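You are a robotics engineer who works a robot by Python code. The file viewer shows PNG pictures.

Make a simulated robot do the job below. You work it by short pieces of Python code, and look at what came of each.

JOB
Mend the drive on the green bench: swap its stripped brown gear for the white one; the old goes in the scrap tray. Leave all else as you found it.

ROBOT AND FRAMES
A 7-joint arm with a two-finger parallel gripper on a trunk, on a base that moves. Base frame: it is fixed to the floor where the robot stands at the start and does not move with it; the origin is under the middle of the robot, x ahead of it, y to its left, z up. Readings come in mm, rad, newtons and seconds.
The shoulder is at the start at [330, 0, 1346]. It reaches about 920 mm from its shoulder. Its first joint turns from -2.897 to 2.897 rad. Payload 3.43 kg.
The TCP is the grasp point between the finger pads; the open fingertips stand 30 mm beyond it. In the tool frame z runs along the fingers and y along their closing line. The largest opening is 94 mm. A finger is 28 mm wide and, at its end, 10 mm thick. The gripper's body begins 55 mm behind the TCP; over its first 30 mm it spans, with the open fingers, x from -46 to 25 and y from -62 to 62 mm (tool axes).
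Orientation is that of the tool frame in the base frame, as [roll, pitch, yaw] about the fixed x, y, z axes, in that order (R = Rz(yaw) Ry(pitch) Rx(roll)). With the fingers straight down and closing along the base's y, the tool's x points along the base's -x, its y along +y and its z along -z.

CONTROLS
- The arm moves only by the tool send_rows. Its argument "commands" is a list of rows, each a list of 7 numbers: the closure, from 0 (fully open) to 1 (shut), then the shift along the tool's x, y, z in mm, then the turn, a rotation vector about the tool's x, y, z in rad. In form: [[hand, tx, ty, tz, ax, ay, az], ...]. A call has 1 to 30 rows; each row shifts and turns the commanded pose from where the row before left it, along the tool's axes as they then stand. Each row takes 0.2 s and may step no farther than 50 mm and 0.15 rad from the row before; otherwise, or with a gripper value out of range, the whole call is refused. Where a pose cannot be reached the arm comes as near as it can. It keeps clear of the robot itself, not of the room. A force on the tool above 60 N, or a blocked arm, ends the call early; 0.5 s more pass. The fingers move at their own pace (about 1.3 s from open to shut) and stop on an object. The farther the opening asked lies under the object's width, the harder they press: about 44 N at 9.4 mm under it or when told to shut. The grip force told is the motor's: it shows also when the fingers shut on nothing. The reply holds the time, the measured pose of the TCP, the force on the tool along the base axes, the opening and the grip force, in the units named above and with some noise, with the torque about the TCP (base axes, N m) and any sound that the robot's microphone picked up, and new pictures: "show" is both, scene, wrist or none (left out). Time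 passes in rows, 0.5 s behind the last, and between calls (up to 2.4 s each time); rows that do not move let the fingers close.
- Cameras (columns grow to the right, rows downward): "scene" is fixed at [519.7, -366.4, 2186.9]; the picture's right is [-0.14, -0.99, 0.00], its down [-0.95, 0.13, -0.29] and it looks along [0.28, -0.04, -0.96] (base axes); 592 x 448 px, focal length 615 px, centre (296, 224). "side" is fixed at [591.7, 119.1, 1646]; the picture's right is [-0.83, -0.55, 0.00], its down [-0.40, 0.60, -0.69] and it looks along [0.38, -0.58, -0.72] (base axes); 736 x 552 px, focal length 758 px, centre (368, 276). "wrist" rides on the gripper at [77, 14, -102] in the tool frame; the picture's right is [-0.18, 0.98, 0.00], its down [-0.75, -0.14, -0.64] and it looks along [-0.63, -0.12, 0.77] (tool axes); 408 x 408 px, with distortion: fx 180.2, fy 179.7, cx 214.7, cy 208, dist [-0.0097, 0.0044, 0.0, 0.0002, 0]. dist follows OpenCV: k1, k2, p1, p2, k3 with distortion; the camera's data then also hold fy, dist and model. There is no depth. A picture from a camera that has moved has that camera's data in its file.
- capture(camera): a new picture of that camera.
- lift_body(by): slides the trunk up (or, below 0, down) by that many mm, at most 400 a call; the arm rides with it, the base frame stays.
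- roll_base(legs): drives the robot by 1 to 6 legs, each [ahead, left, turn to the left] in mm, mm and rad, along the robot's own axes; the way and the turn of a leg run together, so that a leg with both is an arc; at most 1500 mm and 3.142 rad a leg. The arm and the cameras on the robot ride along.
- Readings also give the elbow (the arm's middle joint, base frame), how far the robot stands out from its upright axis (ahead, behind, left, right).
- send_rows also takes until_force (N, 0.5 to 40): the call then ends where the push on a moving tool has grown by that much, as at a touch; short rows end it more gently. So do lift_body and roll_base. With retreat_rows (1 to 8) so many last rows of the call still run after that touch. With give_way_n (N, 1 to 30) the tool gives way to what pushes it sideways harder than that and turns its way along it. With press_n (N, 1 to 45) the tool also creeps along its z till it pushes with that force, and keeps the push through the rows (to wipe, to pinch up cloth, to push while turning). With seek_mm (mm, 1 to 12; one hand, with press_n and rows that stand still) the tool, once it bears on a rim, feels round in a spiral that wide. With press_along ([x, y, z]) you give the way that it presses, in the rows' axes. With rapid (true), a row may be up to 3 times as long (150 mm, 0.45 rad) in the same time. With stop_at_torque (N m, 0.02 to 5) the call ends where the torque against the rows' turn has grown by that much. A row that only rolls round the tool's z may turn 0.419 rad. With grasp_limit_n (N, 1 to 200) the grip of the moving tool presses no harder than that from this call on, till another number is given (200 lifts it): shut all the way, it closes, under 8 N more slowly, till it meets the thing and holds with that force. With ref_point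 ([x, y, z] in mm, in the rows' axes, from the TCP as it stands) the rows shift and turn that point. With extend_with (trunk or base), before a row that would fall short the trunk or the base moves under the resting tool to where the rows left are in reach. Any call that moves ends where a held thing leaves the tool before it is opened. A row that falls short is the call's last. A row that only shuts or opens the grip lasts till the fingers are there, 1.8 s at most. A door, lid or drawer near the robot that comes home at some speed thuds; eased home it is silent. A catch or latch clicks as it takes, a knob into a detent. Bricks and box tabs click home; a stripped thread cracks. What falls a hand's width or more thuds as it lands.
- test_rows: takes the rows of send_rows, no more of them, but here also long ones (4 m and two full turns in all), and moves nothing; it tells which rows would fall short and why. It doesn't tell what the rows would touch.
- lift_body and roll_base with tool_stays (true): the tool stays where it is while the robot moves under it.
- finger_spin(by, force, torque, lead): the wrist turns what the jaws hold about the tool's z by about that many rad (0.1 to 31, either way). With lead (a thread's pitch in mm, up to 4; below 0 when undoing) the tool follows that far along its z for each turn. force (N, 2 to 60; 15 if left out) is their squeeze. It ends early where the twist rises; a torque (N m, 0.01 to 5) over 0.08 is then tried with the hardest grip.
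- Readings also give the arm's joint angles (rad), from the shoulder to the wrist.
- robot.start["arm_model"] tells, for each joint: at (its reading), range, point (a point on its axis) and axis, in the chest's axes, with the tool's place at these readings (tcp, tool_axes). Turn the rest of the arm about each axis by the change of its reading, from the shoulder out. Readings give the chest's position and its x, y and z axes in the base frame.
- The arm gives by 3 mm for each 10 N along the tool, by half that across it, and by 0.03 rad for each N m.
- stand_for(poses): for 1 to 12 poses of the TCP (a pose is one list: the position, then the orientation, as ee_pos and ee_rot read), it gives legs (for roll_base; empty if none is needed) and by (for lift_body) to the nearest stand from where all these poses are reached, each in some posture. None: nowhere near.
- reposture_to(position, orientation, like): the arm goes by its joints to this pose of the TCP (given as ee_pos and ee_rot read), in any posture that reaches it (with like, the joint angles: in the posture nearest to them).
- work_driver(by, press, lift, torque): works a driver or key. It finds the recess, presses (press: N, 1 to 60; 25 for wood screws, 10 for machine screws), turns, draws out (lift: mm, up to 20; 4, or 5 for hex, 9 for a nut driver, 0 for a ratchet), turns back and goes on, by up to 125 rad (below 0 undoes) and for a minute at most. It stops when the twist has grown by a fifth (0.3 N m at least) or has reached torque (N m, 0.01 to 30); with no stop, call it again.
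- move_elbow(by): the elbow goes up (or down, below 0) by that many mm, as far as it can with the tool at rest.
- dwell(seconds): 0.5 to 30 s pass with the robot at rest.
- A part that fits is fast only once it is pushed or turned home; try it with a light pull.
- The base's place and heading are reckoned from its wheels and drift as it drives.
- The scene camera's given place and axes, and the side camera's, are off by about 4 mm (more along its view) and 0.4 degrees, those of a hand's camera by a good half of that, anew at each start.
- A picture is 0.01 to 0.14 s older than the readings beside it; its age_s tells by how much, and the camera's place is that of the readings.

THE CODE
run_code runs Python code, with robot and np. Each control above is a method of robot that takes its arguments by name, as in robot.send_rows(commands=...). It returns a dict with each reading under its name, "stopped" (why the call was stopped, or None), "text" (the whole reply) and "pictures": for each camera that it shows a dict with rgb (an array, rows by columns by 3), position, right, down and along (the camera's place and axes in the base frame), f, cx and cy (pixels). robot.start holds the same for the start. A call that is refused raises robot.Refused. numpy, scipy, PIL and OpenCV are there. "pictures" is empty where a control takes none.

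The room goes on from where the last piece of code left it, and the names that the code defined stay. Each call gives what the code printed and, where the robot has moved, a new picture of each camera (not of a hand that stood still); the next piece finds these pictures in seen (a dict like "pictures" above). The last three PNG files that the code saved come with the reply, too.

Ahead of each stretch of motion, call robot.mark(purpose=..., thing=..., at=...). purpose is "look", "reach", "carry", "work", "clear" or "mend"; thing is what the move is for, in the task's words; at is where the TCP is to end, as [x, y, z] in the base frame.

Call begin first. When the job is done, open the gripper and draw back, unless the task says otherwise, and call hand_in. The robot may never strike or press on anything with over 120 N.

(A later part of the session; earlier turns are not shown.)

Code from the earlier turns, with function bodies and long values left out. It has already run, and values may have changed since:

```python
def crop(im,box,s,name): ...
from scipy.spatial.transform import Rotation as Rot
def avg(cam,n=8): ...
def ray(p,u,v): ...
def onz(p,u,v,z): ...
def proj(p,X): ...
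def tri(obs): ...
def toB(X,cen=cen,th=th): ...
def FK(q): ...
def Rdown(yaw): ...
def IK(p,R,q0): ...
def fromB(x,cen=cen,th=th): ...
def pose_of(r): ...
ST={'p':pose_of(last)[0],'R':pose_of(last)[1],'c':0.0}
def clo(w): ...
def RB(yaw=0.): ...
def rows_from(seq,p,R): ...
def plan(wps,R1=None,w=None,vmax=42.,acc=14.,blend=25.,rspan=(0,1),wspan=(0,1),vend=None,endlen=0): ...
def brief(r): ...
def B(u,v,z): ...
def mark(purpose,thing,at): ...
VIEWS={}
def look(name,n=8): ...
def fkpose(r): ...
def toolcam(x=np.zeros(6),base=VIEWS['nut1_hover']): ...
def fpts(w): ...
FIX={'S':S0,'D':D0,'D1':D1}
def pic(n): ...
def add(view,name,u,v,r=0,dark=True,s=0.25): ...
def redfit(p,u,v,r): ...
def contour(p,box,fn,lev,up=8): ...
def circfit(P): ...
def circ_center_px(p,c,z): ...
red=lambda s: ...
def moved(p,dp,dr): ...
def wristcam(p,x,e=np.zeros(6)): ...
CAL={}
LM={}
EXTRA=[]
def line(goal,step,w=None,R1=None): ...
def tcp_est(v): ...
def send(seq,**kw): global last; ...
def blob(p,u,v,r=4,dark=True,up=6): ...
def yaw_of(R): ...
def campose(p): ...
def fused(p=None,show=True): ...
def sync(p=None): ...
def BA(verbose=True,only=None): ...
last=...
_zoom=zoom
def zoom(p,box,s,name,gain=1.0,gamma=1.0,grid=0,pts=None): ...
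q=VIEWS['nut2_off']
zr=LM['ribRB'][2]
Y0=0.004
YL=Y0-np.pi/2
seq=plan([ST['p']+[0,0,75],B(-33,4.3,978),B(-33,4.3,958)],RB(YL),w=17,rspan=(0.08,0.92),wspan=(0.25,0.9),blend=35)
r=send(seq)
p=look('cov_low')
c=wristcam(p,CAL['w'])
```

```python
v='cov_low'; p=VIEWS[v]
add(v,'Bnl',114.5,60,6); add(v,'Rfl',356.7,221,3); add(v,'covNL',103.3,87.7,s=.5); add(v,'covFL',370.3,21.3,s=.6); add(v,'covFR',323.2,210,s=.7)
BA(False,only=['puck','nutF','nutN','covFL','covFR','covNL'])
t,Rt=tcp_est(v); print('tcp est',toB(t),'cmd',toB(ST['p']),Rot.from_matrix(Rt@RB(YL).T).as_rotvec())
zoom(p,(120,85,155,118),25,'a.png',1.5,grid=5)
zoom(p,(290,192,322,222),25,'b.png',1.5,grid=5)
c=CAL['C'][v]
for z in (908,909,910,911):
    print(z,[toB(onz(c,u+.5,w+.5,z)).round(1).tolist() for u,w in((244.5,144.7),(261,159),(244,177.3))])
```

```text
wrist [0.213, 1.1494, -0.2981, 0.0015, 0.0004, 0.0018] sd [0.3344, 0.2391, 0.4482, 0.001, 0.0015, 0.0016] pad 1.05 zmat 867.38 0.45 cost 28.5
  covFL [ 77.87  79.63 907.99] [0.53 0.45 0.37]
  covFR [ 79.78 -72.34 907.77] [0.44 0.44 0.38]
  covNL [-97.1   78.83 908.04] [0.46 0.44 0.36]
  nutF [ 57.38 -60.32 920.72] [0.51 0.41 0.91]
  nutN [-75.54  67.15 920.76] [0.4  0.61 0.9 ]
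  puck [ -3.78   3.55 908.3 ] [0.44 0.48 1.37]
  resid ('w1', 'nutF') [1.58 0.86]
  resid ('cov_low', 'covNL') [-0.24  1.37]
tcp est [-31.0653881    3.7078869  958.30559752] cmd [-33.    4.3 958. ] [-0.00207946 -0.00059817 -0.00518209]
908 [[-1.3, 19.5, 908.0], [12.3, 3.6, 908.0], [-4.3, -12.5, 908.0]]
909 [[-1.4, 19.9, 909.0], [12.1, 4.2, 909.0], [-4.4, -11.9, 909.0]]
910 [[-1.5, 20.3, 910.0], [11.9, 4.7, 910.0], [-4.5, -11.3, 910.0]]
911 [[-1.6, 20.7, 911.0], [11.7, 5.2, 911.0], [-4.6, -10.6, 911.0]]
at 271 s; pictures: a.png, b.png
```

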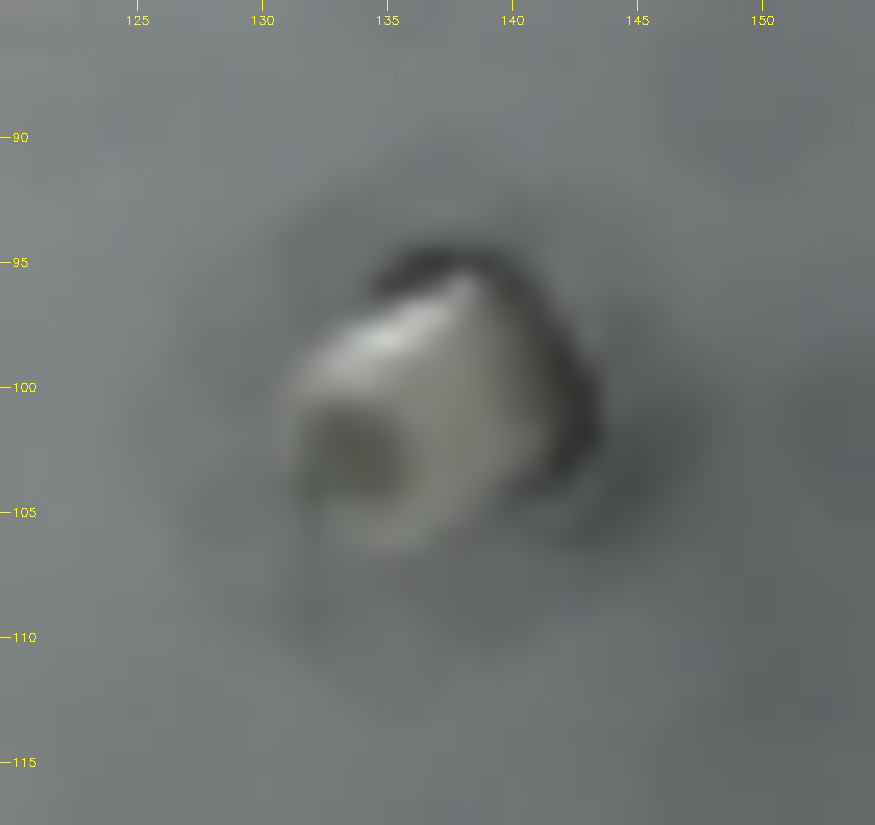

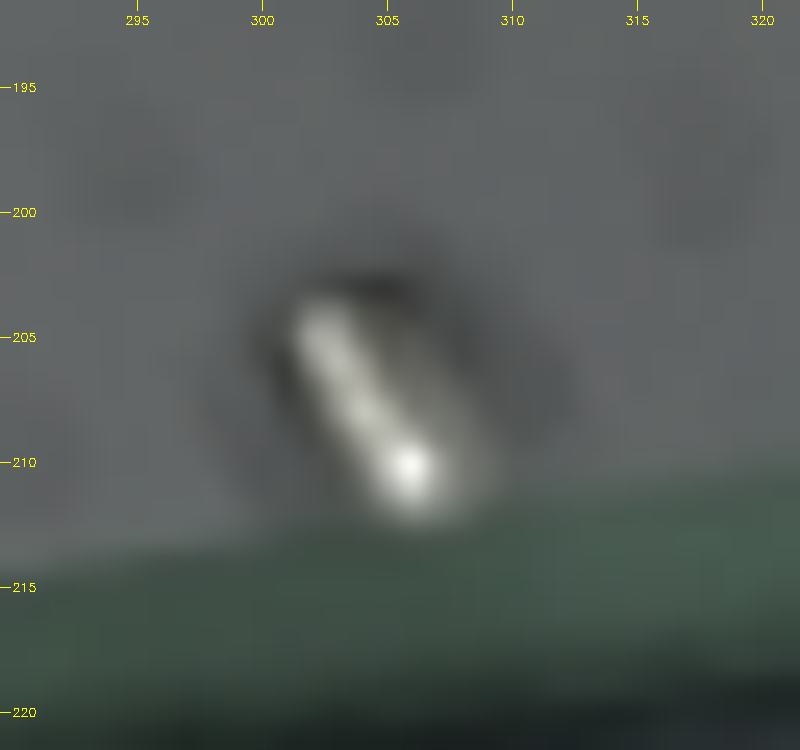

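```python
ST['p'],ST['R']=t.copy(),Rot.from_matrix([Rt,pose_of(last)[1],fkpose(last)[1]]).mean().as_matrix()
g=B(-33,4.3,939.6)
seq=plan([g],RB(YL),w=11,vmax=8,acc=5)
r=send(seq+[(g,RB(YL),1.0)],grasp_limit_n=200)
p=look('cov_grip'); fused(p)
COV_CMD=(ST['p'].copy(),ST['R'].copy())
zoom(p,(0,0,408,260),3.3,'b.png',1.6,grid=20,pts=proj(wristcam(p,CAL['w']),[LM[k] for k in LM])-.5)
```

```text
t 275.2 B [-34.71   2.88 939.1 ] rot [ 0.0062 -0.0005 -1.5637] cmd-meas [1.71 1.42 0.5 ] w 3.4 g 43.9 F [1.2, -1.3, 4.3] T [-0.01, 0.01, -0.12] stopped None
    joints allow a turn about the tool's z of: [0.873, -4.189]
   cam [-33.97   2.57 939.21] [ 0.0039 -0.0031 -0.    ] yaw -1.5634
   ee [-34.71   2.88 939.1 ] [ 0.0036 -0.0043 -0.0003] yaw -1.5634
   fk [-34.06   3.48 940.64] [ 0.0036 -0.0046 -0.0002] yaw -1.5634
   cmd [-33.    4.3 939.6] [ 0.      0.     -0.0034] yaw -1.5634
at 275 s; pictures: scene, wrist, side, b.png
```

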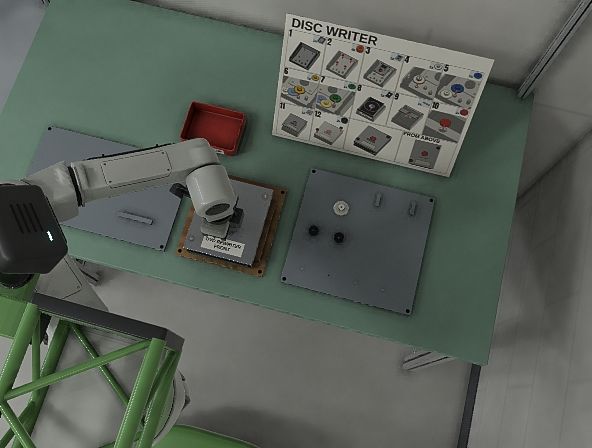

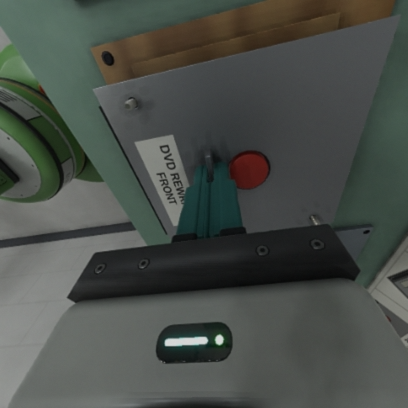

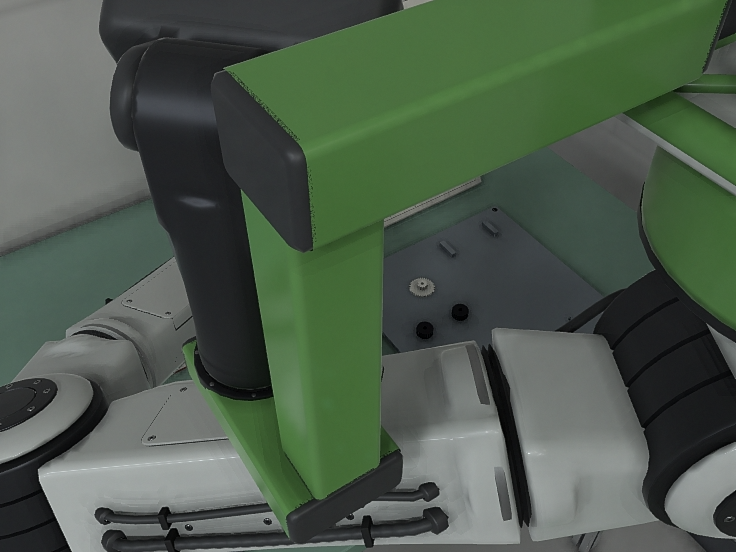

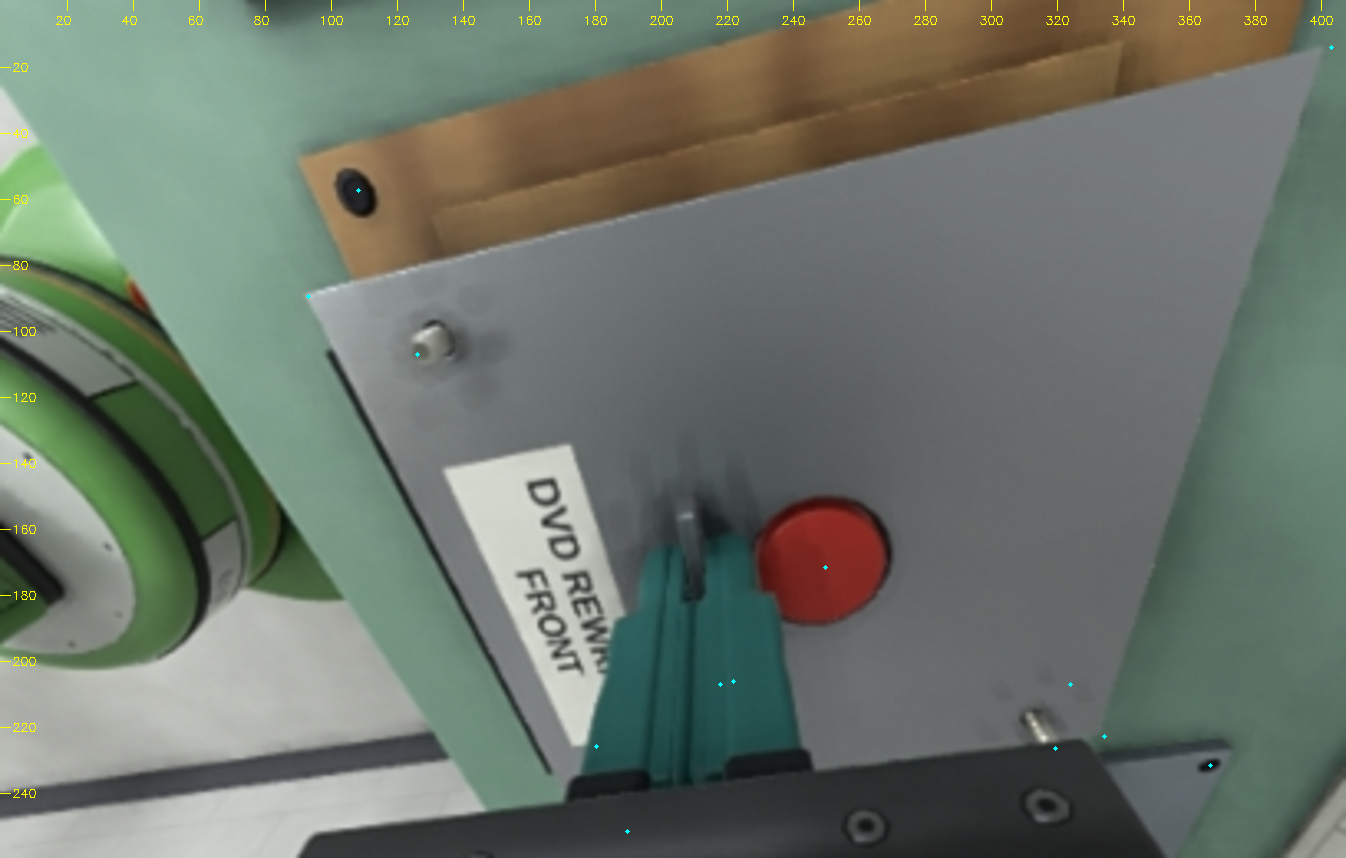

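```python
v='cov_grip'; add(v,'Bnl',107.5,58,7); add(v,'Rfl',366,231.3,3); add(v,'covNL',92.7,88.5,s=.8); add(v,'covFL',401,13.3,s=.8)
mark('carry',"the drive's cover",B(-27,385,915))
r=send(line(ST['p']+[0,0,3],1.5)+[(ST['p']+[0,0,z],ST['R'],1.0) for z in (6,9,12,15)],until_force=14)
p=look('cov_lift'); fused(p)
zoom(p,(0,0,408,260),3.3,'b.png',1.6,grid=20)
zoom(p,(110,85,150,120),22,'a.png',1.5,grid=5)
```

```text
t 276.8 B [-37.     3.43 952.6 ] rot [ 0.0036  0.0058 -1.5586] cmd-meas [4.   0.87 2.  ] w 3.1 g 44.0 F [0.6, 0.9, -1.3] T [0.04, 0.04, -0.01] stopped None
    joints allow a turn about the tool's z of: [0.698, -4.014]
   cam [-35.7    4.24 952.78] [ 0.0046  0.0022 -0.    ] yaw -1.5619
   ee [-37.     3.43 952.6 ] [0.006  0.0014 0.0033] yaw -1.5619
   fk [-35.58   5.23 953.76] [ 0.0057 -0.0004  0.0022] yaw -1.5619
   cmd [-33.    4.3 954.6] [ 0.      0.     -0.0049] yaw -1.5619
at 277 s; pictures: scene, wrist, side, b.png, a.png
```

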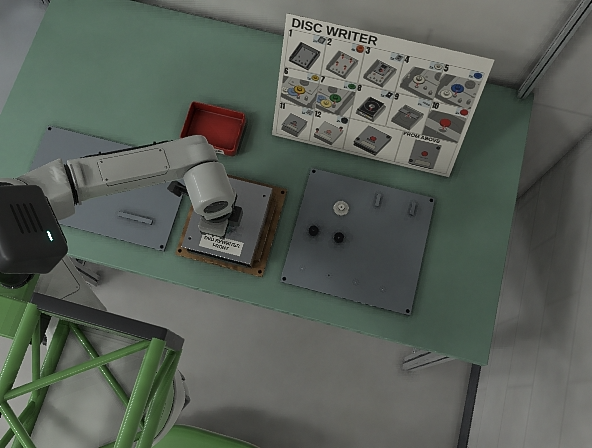

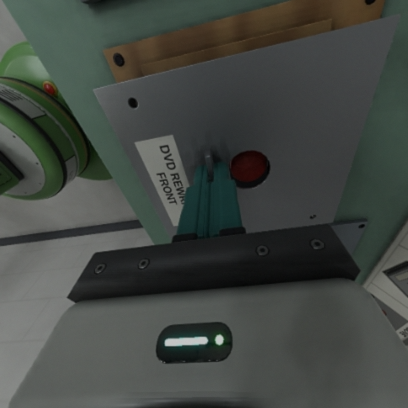

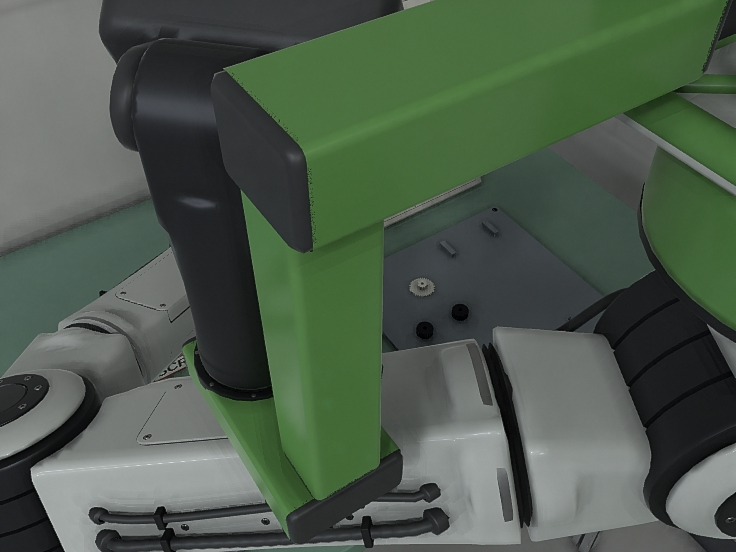

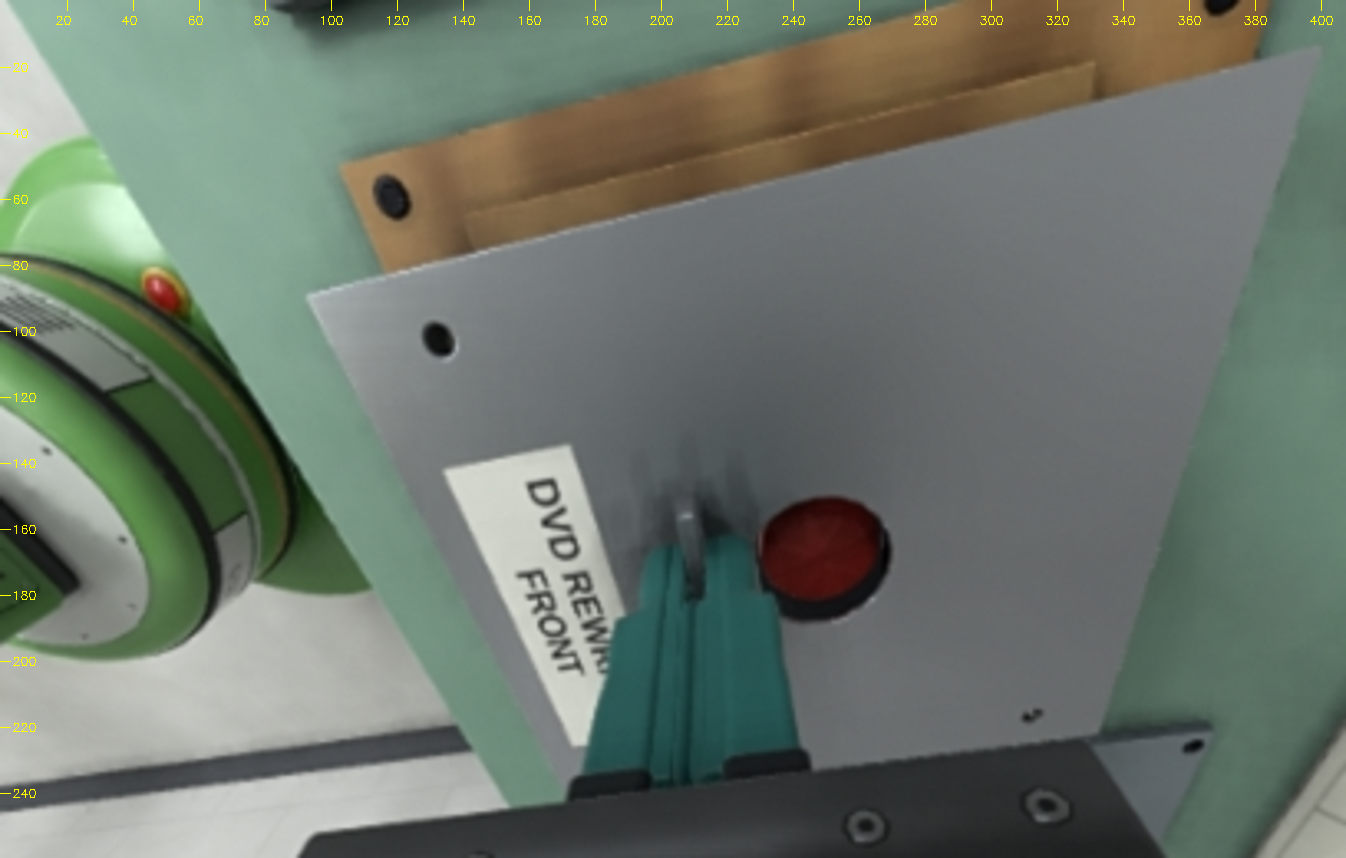

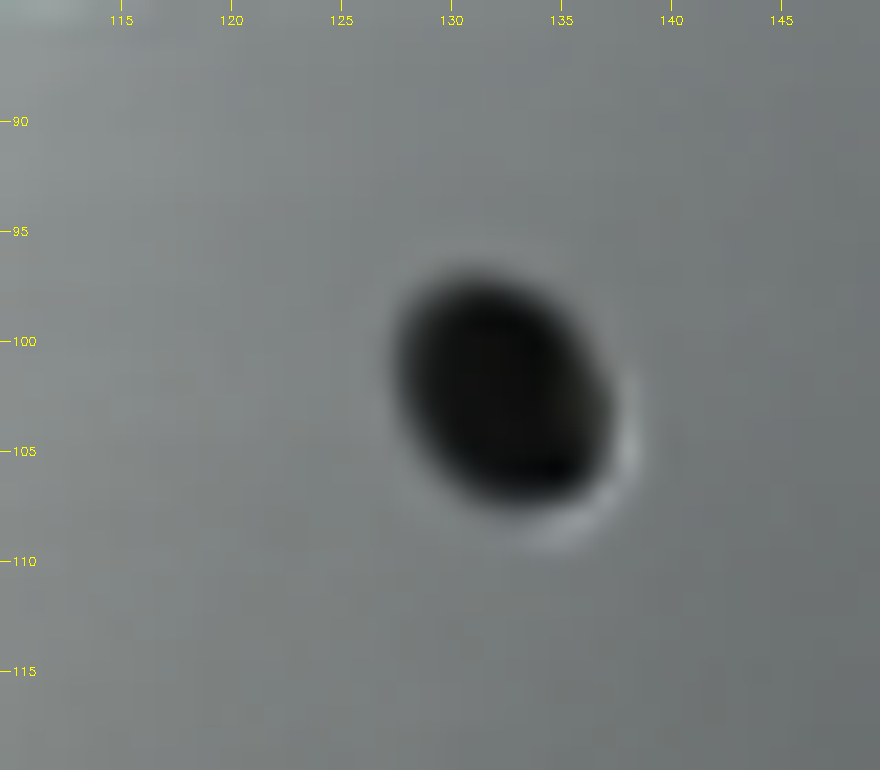

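```python
v='cov_lift'; add(v,'Bnl',118.3,59.3,7); add(v,'Rfl',361,225.6,3)
COVP=(-23,385)
seq=plan([ST['p']+[0,0,38],B(*COVP,990),B(*COVP,926)],RB(YL),blend=30,vmax=38,acc=11)
print(len(seq),robot.test_rows(commands=rows_from(seq,ST['p'],ST['R']))['text'])
r=send(seq); print(toB(r['elbow']))
p=look('cov_over'); fused(p)
r=send(line(ST['p']+[0,0,-20],1.6),until_force=3)
p=look('cov_down'); fused(p)
zoom(p,(0,0,408,260),3.3,'b.png',1.6,grid=20,pts=proj(wristcam(p,CAL['w']),[LM[k] for k in LM])-.5)
S2=avg('scene',10); zoom(S2,(170,160,295,285),9,'a.png',1.8,grid=10)
```

```text
Traceback (most recent call last):
  File "code33", line 5, in <module>
    print(len(seq),robot.test_rows(commands=rows_from(seq,ST['p'],ST['R']))['text'])
                   ~~~~~~~~~~~~~~~^^^^^^^^^^^^^^^^^^^^^^^^^^^^^^^^^^^^^^^^^
Refused: the rows must be a list of 1 to 30 entries
at 277 s; pictures: none, as the robot has not moved
```

```python
_plan=plan
def plan(wps,R1=None,w=None,vmax=42.,acc=14.,**k): return _plan(wps,R1,w,float(vmax),float(acc),**k)
def check(seq):
    t=robot.test_rows(commands=rows_from(seq[:30],ST['p'],ST['R']))['text']; print(len(seq),t); assert 'every row is in reach' in t
seq=plan([ST['p']+[0,0,38],B(*COVP,990),B(*COVP,926)],RB(YL),blend=30,vmax=38,acc=11)
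check(seq)
r=send(seq); print(toB(r['elbow']))
p=look('cov_over'); fused(p)
r=send(line(ST['p']+[0,0,-20],1.6),until_force=3)
p=look('cov_down'); fused(p)
zoom(p,(0,0,408,260),3.3,'b.png',1.6,grid=20,pts=proj(wristcam(p,CAL['w']),[LM[k] for k in LM])-.5)
S2=avg('scene',10); zoom(S2,(170,160,295,285),9,'a.png',1.8,grid=10)
```

```text
16 every row is in reach
t 280.4 B [-28.35 383.59 925.9 ] rot [ 0.0036  0.0058 -1.5606] cmd-meas [5.35 1.41 0.1 ] w 3.1 g 44.2 F [-1.4, -0.7, -2.6] T [0.04, 0.02, 0.01] stopped None
    joints allow a turn about the tool's z of: [1.047, -4.887]
[-329.35368762  322.14543764 1244.4       ]
   cam [-25.67 383.18 924.01] [0.0064 0.0008 0.    ] yaw -1.561
   ee [-28.35 383.59 925.9 ] [0.006  0.0014 0.0004] yaw -1.561
   fk [-25.88 384.53 925.27] [ 0.0053 -0.0011 -0.0002] yaw -1.561
   cmd [-23. 385. 926.] [ 0.      0.     -0.0058] yaw -1.561
t 283.1 B [-26.45 383.74 914.8 ] rot [ 0.0044  0.0038 -1.5606] cmd-meas [3.45 1.26 0.  ] w 3.1 g 44.0 F [-0.3, -0.4, -1.2] T [0.0, -0.02, 0.03] stopped stopped in row 11: the force on the tool changed by as much as was asked; the commanded pose now lies on the row's line, as far along as the tool got
    joints allow a turn about the tool's z of: [1.047, -4.887]
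    stopped in row 11: the force on the tool changed by as much as was asked; the commanded pose now lies on the row's line, as far along as the tool got
   cam [-24.39 383.18 913.35] [ 0.0049 -0.0007 -0.    ] yaw -1.5625
   ee [-26.45 383.74 914.8 ] [ 0.0052 -0.0004  0.0018] yaw -1.5625
   fk [-25.45 385.04 913.94] [ 0.0043 -0.0019  0.0019] yaw -1.5625
   cmd [-23.  385.  914.8] [ 0.      0.     -0.0043] yaw -1.5625
at 283 s; pictures: scene, wrist, side, b.png, a.png
```

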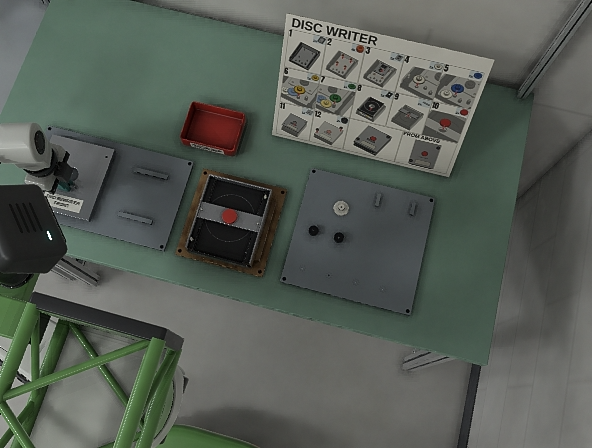

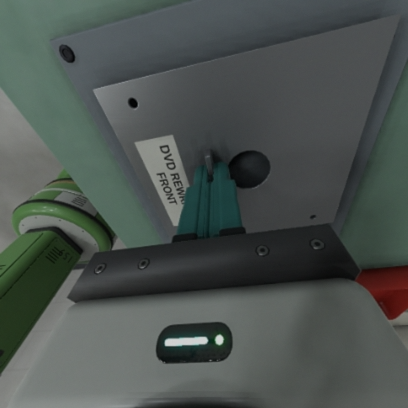

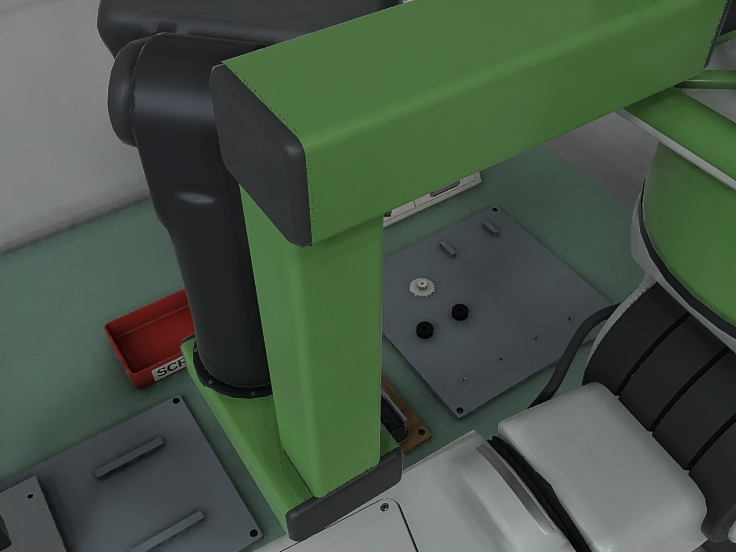

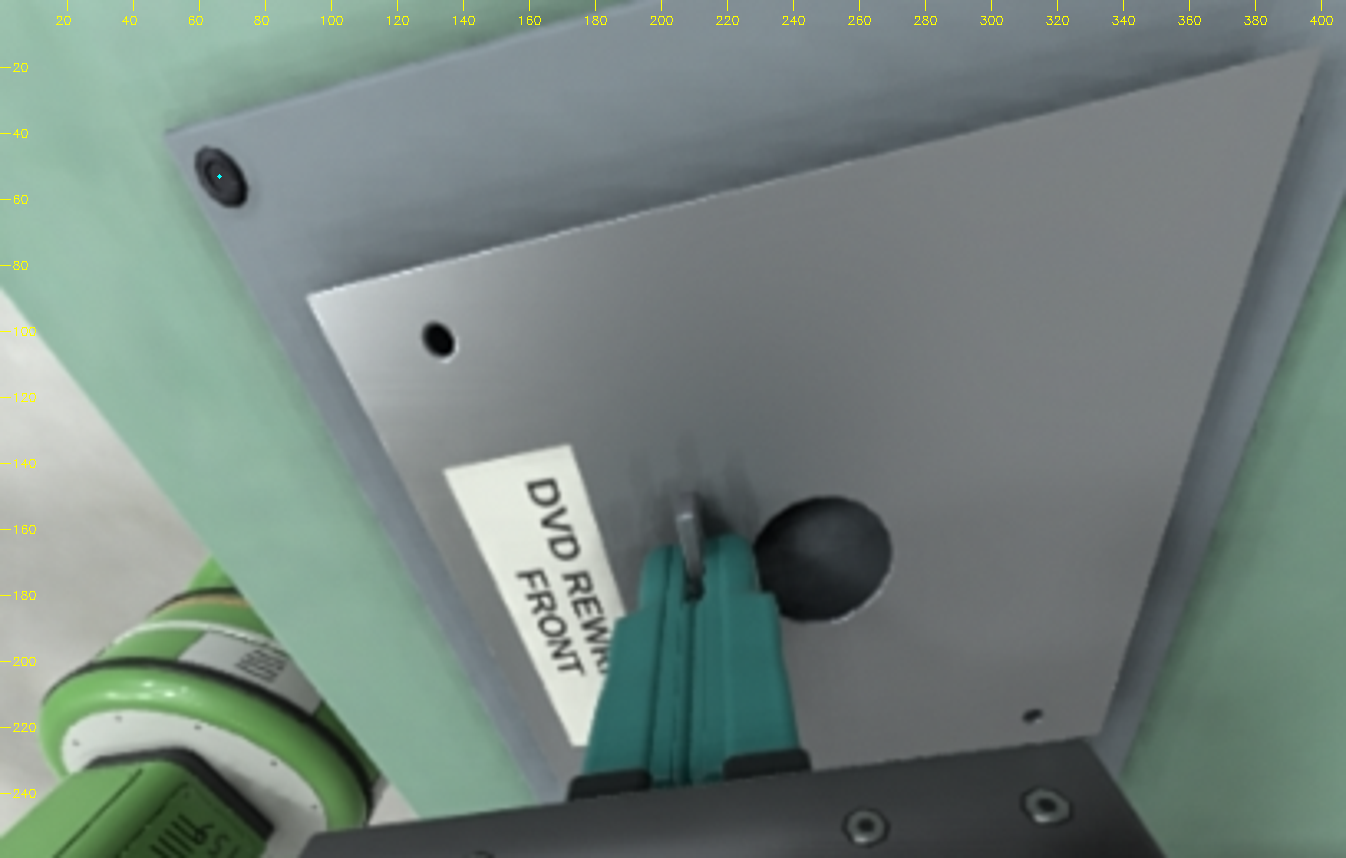

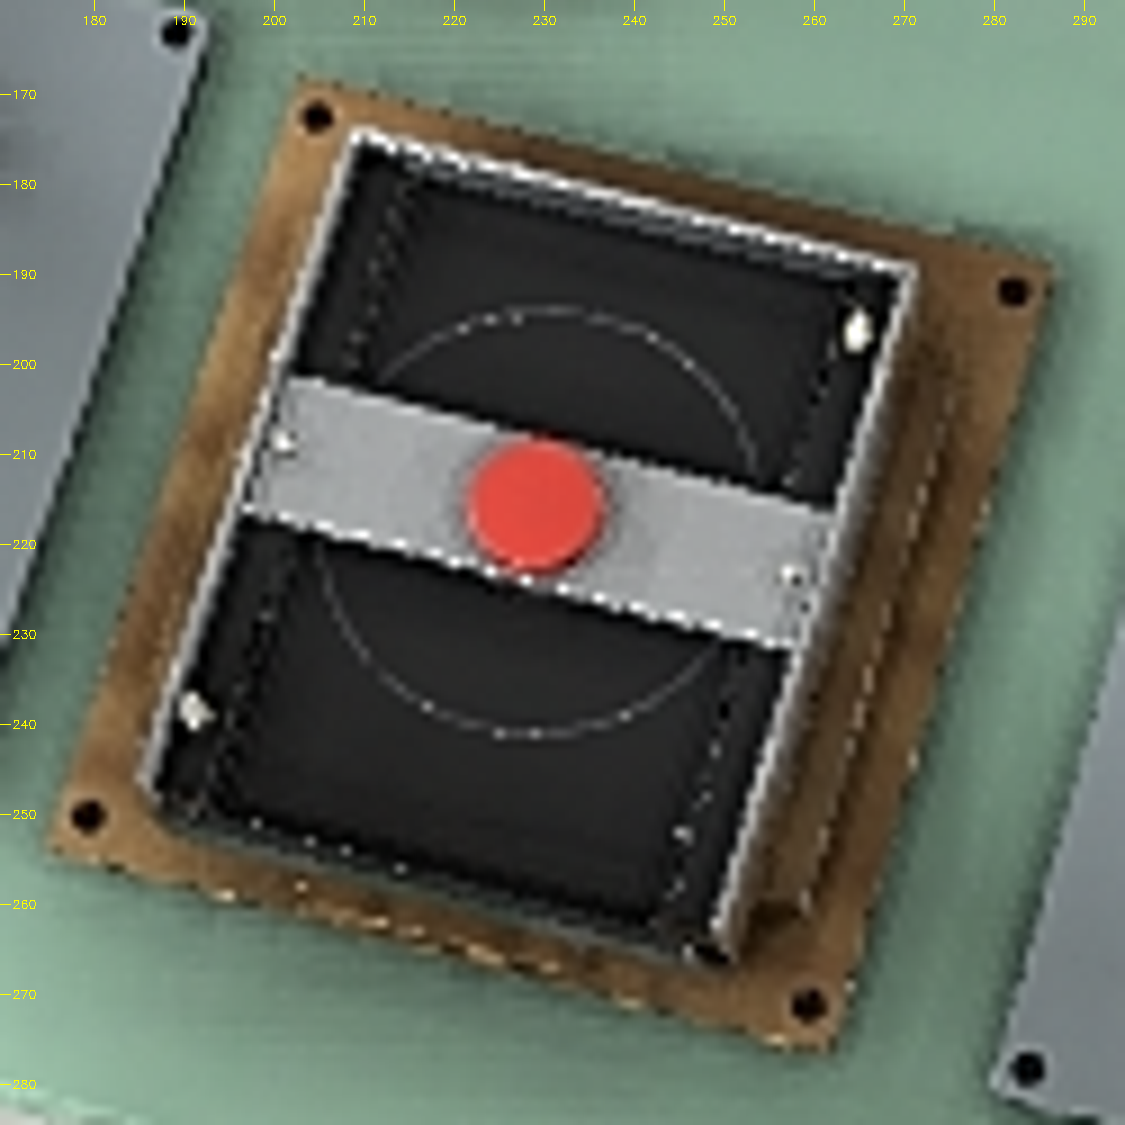

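```python
add('cov_down','Lnl',66.7,53.3,9)
COV_REST=fused(VIEWS['cov_down'],False)
mark('clear',"the drive's cover",ST['p']+[0,0,40])
r=send([(ST['p'],ST['R'],clo(13))])
p=look('cov_released'); P,R=fused(p)
ST['p']=0.5*(P+COV_REST[0]); ST['R']=Rot.from_matrix([R,COV_REST[1]]).mean().as_matrix()
mark('reach',"the drive's red clamp",B(-3.8,3.5,931))
seq=plan([ST['p']+[0,0,68],B(-3.8,3.5,982),B(-3.8,3.5,955)],RB(YL),w=46,wspan=(0.1,0.8),blend=35)
check(seq); r=send(seq)
p=look('puck_low'); fused(p)
zoom(p,(0,0,408,260),3.3,'b.png',2.2,0.8,grid=20,pts=proj(wristcam(p,CAL['w']),[LM[k] for k in LM])-.5)
zoom(p,(165,100,265,225),9,'a.png',1.8,0.8,grid=5)
```

```text
t 283.9 B [-27.78 384.05 914.2 ] rot [ 0.0044  0.0038 -1.5586] cmd-meas [4.78 0.95 0.6 ] w 13.0 g 0.1 F [-0.3, 0.1, -0.1] T [-0.01, 0.01, 0.0] stopped None
    mean force: [0.1, 0.02, -0.31]
    joints allow a turn about the tool's z of: [1.047, -4.887]
   cam [-26.61 383.31 913.74] [0.0039 0.0003 0.    ] yaw -1.5622
   ee [-27.78 384.05 914.2 ] [ 0.0052 -0.0004  0.0036] yaw -1.5622
   fk [-26.67 384.88 913.51] [ 0.0045 -0.0005  0.0012] yaw -1.5622
   cmd [-23.  385.  914.8] [ 0.      0.     -0.0046] yaw -1.5622
14 every row is in reach
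t 287.1 B [ -5.16   3.8  953.5 ] rot [ 0.0045  0.0037 -1.5666] cmd-meas [ 1.36 -0.3   1.5 ] w 46.6 g 0.1 F [-1.3, 0.2, -0.7] T [0.0, 0.02, 0.01] stopped None
    joints allow a turn about the tool's z of: [2.094, -4.189]
   cam [ -4.43   3.2  952.07] [ 0.0057 -0.0012 -0.    ] yaw -1.5668
   ee [ -5.16   3.8  953.5 ] [ 0.0052 -0.0004  0.0002] yaw -1.5668
   fk [ -5.93   3.75 953.75] [ 0.0049 -0.0007  0.0031] yaw -1.5668
   cmd [ -3.8   3.5 955. ] [ 0. -0.  0.] yaw -1.5668
at 287 s; pictures: scene, wrist, side, b.png, a.png
```

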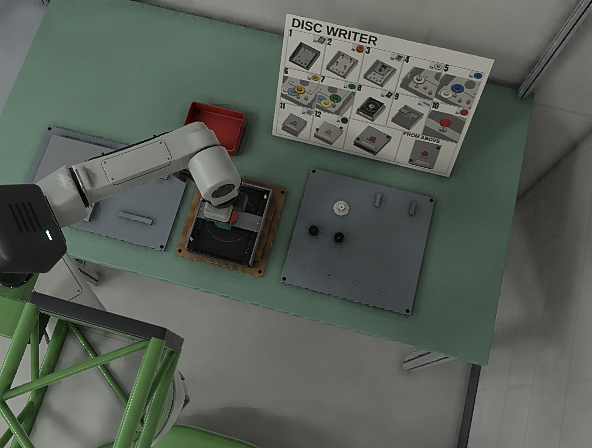

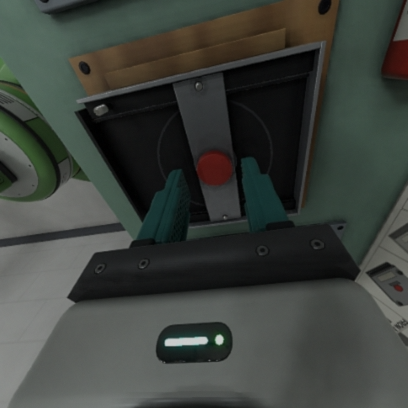

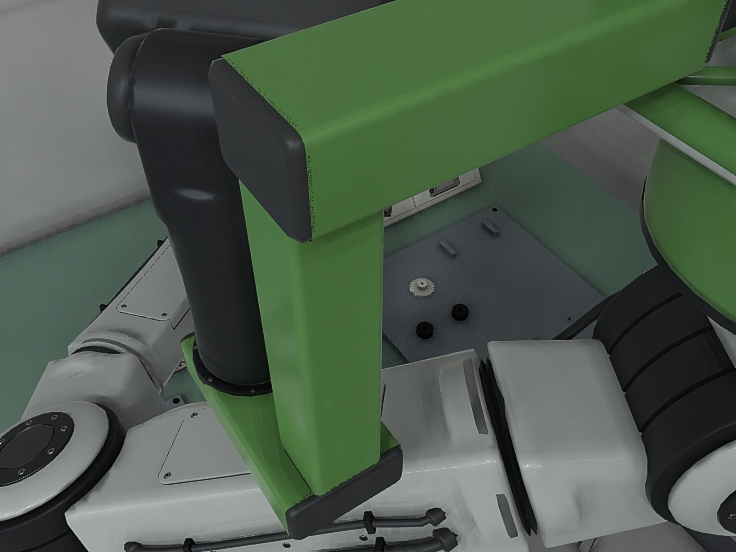

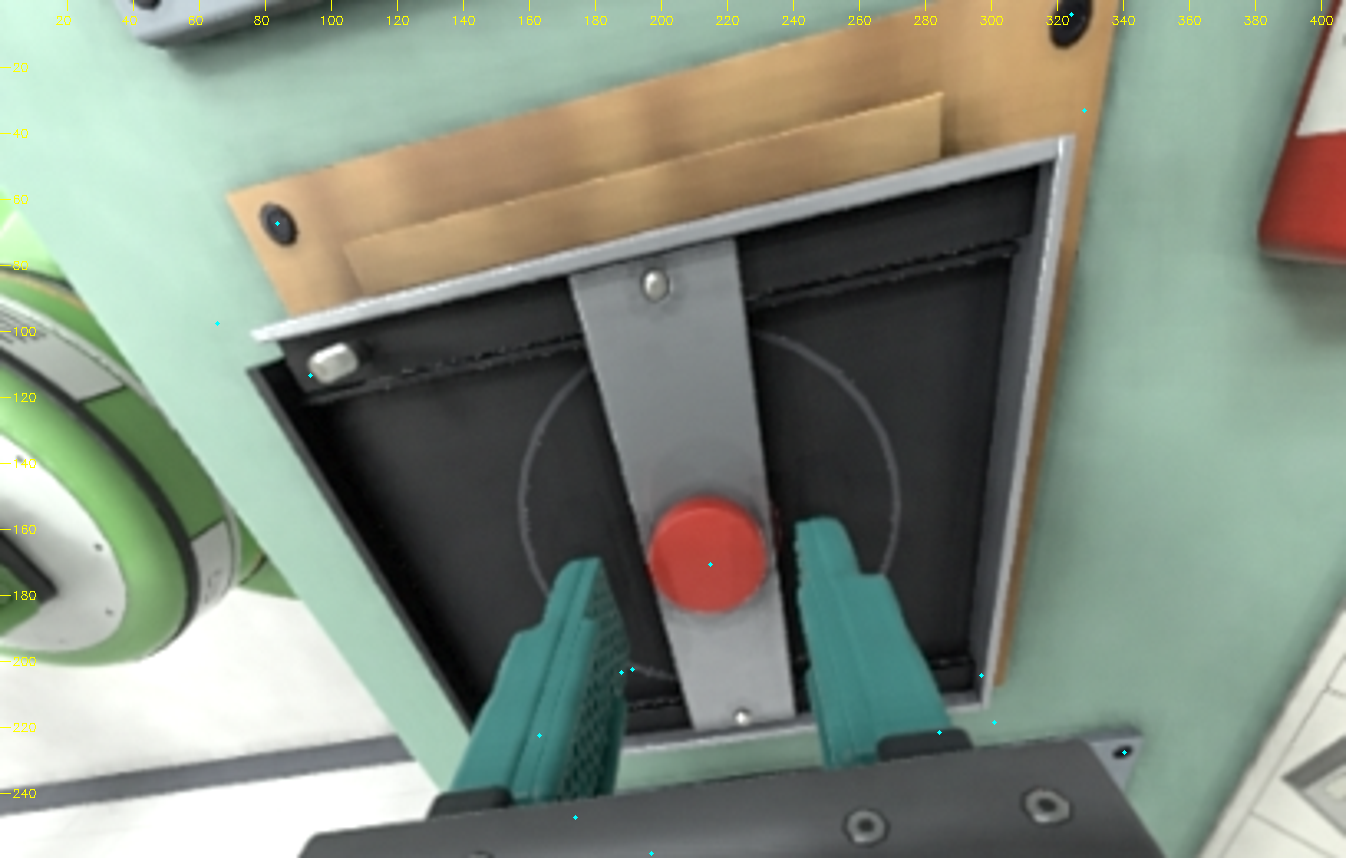

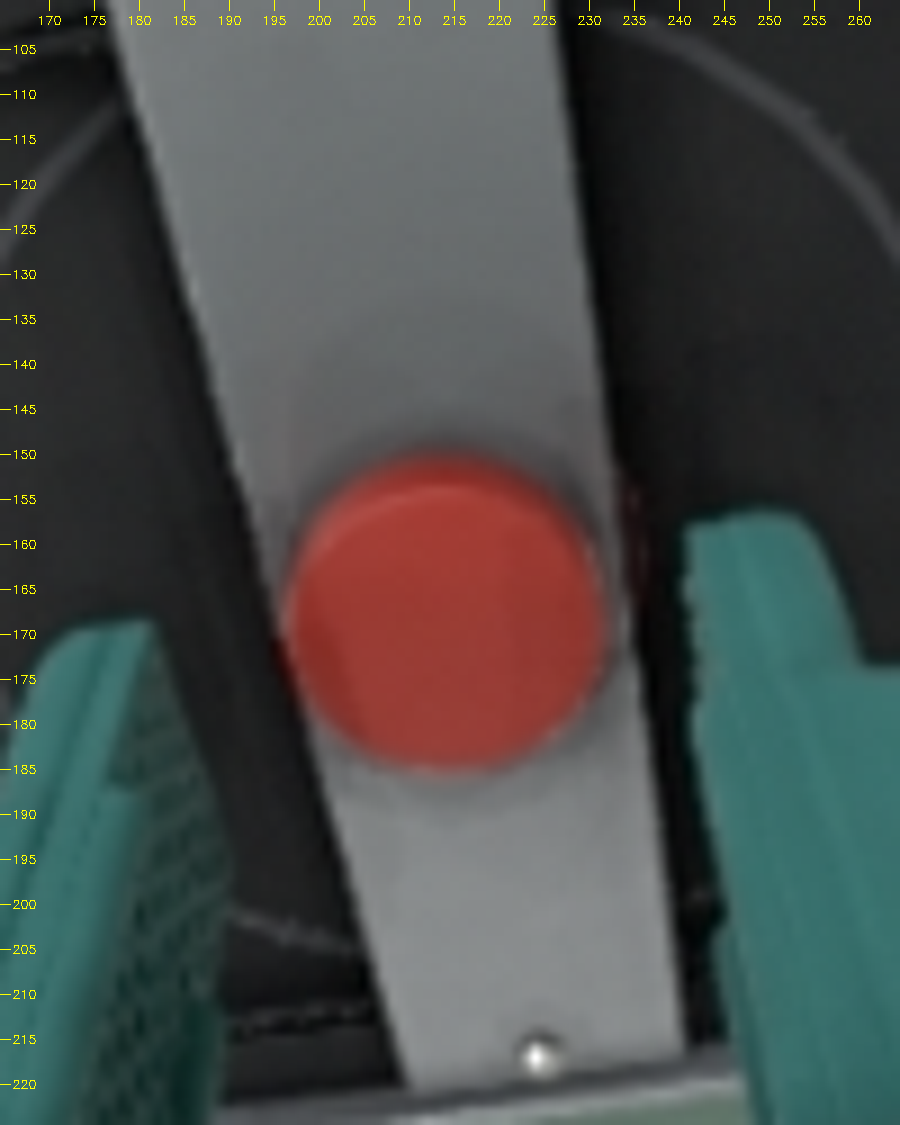

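```python
FIX['S2']=S2
v='puck_low'; p=VIEWS[v]
add(v,'Bnl',84,67.7,6); add(v,'Rfl',339.3,227.3,3); add(v,'Bfl',323.8,5.3,s=1.0)
zoom(p,(160,62,235,112),15,'a.png',1.8,0.8,grid=5)
zoom(p,(68,90,130,135),18,'b.png',2.5,0.6,grid=5)
zoom(p,(60,30,340,240),4.8,'c.png',4.0,0.7,grid=20)
add(v,'brNL',172.2,82.9,s=.5); add(v,'brFL',222.4,71.6,s=.5); add(v,'brNR',210.2,220.6,s=.5); add(v,'brFR',240.6,216.7,s=.5)
add('S2','brFL',202.2,201.2,s=.5); add('S2','brFR',262.2,216.8,s=.5); add('S2','brNR',258,231.7,s=.5); add('S2','brNL',196.6,216.2,s=.5)
add('S2','bpL',201,208.7,s=.4); add('S2','bpR',257.6,223.4,s=.4); add(v,'bpL',198.2,86,s=.5); add(v,'bpR',224.5,217.2,s=.5)
EXTRA.append(lambda X:[(X[k][2]-X['brNL'][2])/0.2 for k in('brFL','brFR','brNR')])
BA(False,only=['brNL','brFL','brNR','brFR','bpL','bpR'])
c=CAL['C'][v]; t,Rt=tcp_est(v); print('tcp',toB(t))
for z in(907,908,909):
    P=np.array([toB(onz(c,u+.5,w+.5,z)) for u,w in((214,153),(196.6,170),(231.9,168),(214.3,185.2),(201.5,158.3),(226.5,157.5),(202,181),(226.5,180.3))]); print(z,circfit(P))
print([(z,toB(onz(c,214.5,150,z)).round(1)) for z in (900,901,902,903,904)])
```

```text
wrist [0.2217, 1.1603, -0.3139, 0.0015, 0.0005, 0.0019] sd [0.3146, 0.2316, 0.4228, 0.0009, 0.0014, 0.0014] pad 1.05 zmat 867.38 0.43 cost 39.7
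  bpL [ -3.87  68.01 902.8 ] [0.46 0.44 2.2 ]
  bpR [ -4.14 -60.95 901.61] [0.62 0.86 1.23]
  brFL [ 14.43  72.64 896.93] [0.46 0.44 1.12]
  brFR [ 14.4  -67.41 896.98] [0.66 1.11 1.11]
  brNL [-22.41  72.84 896.96] [0.5  0.44 1.11]
  brNR [-22.03 -67.2  897.02] [0.8  0.94 1.11]
  resid ('w1', 'nutF') [1.59 0.86]
tcp [ -4.47466564   3.48164953 952.5120182 ]
907 (array([-4.33297033,  3.2235219 ]), np.float64(16.125464306191066), np.float64(0.16957987089446802))
908 (array([-4.23267177,  3.74176487]), np.float64(16.016735314281476), np.float64(0.16843644655267695))
909 (array([-4.13237321,  4.26000784]), np.float64(15.908006322371897), np.float64(0.1672930222108809))
[(900, array([ -1.5,  19.5, 900. ])), (901, array([ -1.4,  19.9, 901. ])), (902, array([ -1.4,  20.3, 902. ])), (903, array([ -1.3,  20.7, 903. ])), (904, array([ -1.2,  21.1, 904. ]))]
at 287 s; pictures: a.png, b.png, c.png
```

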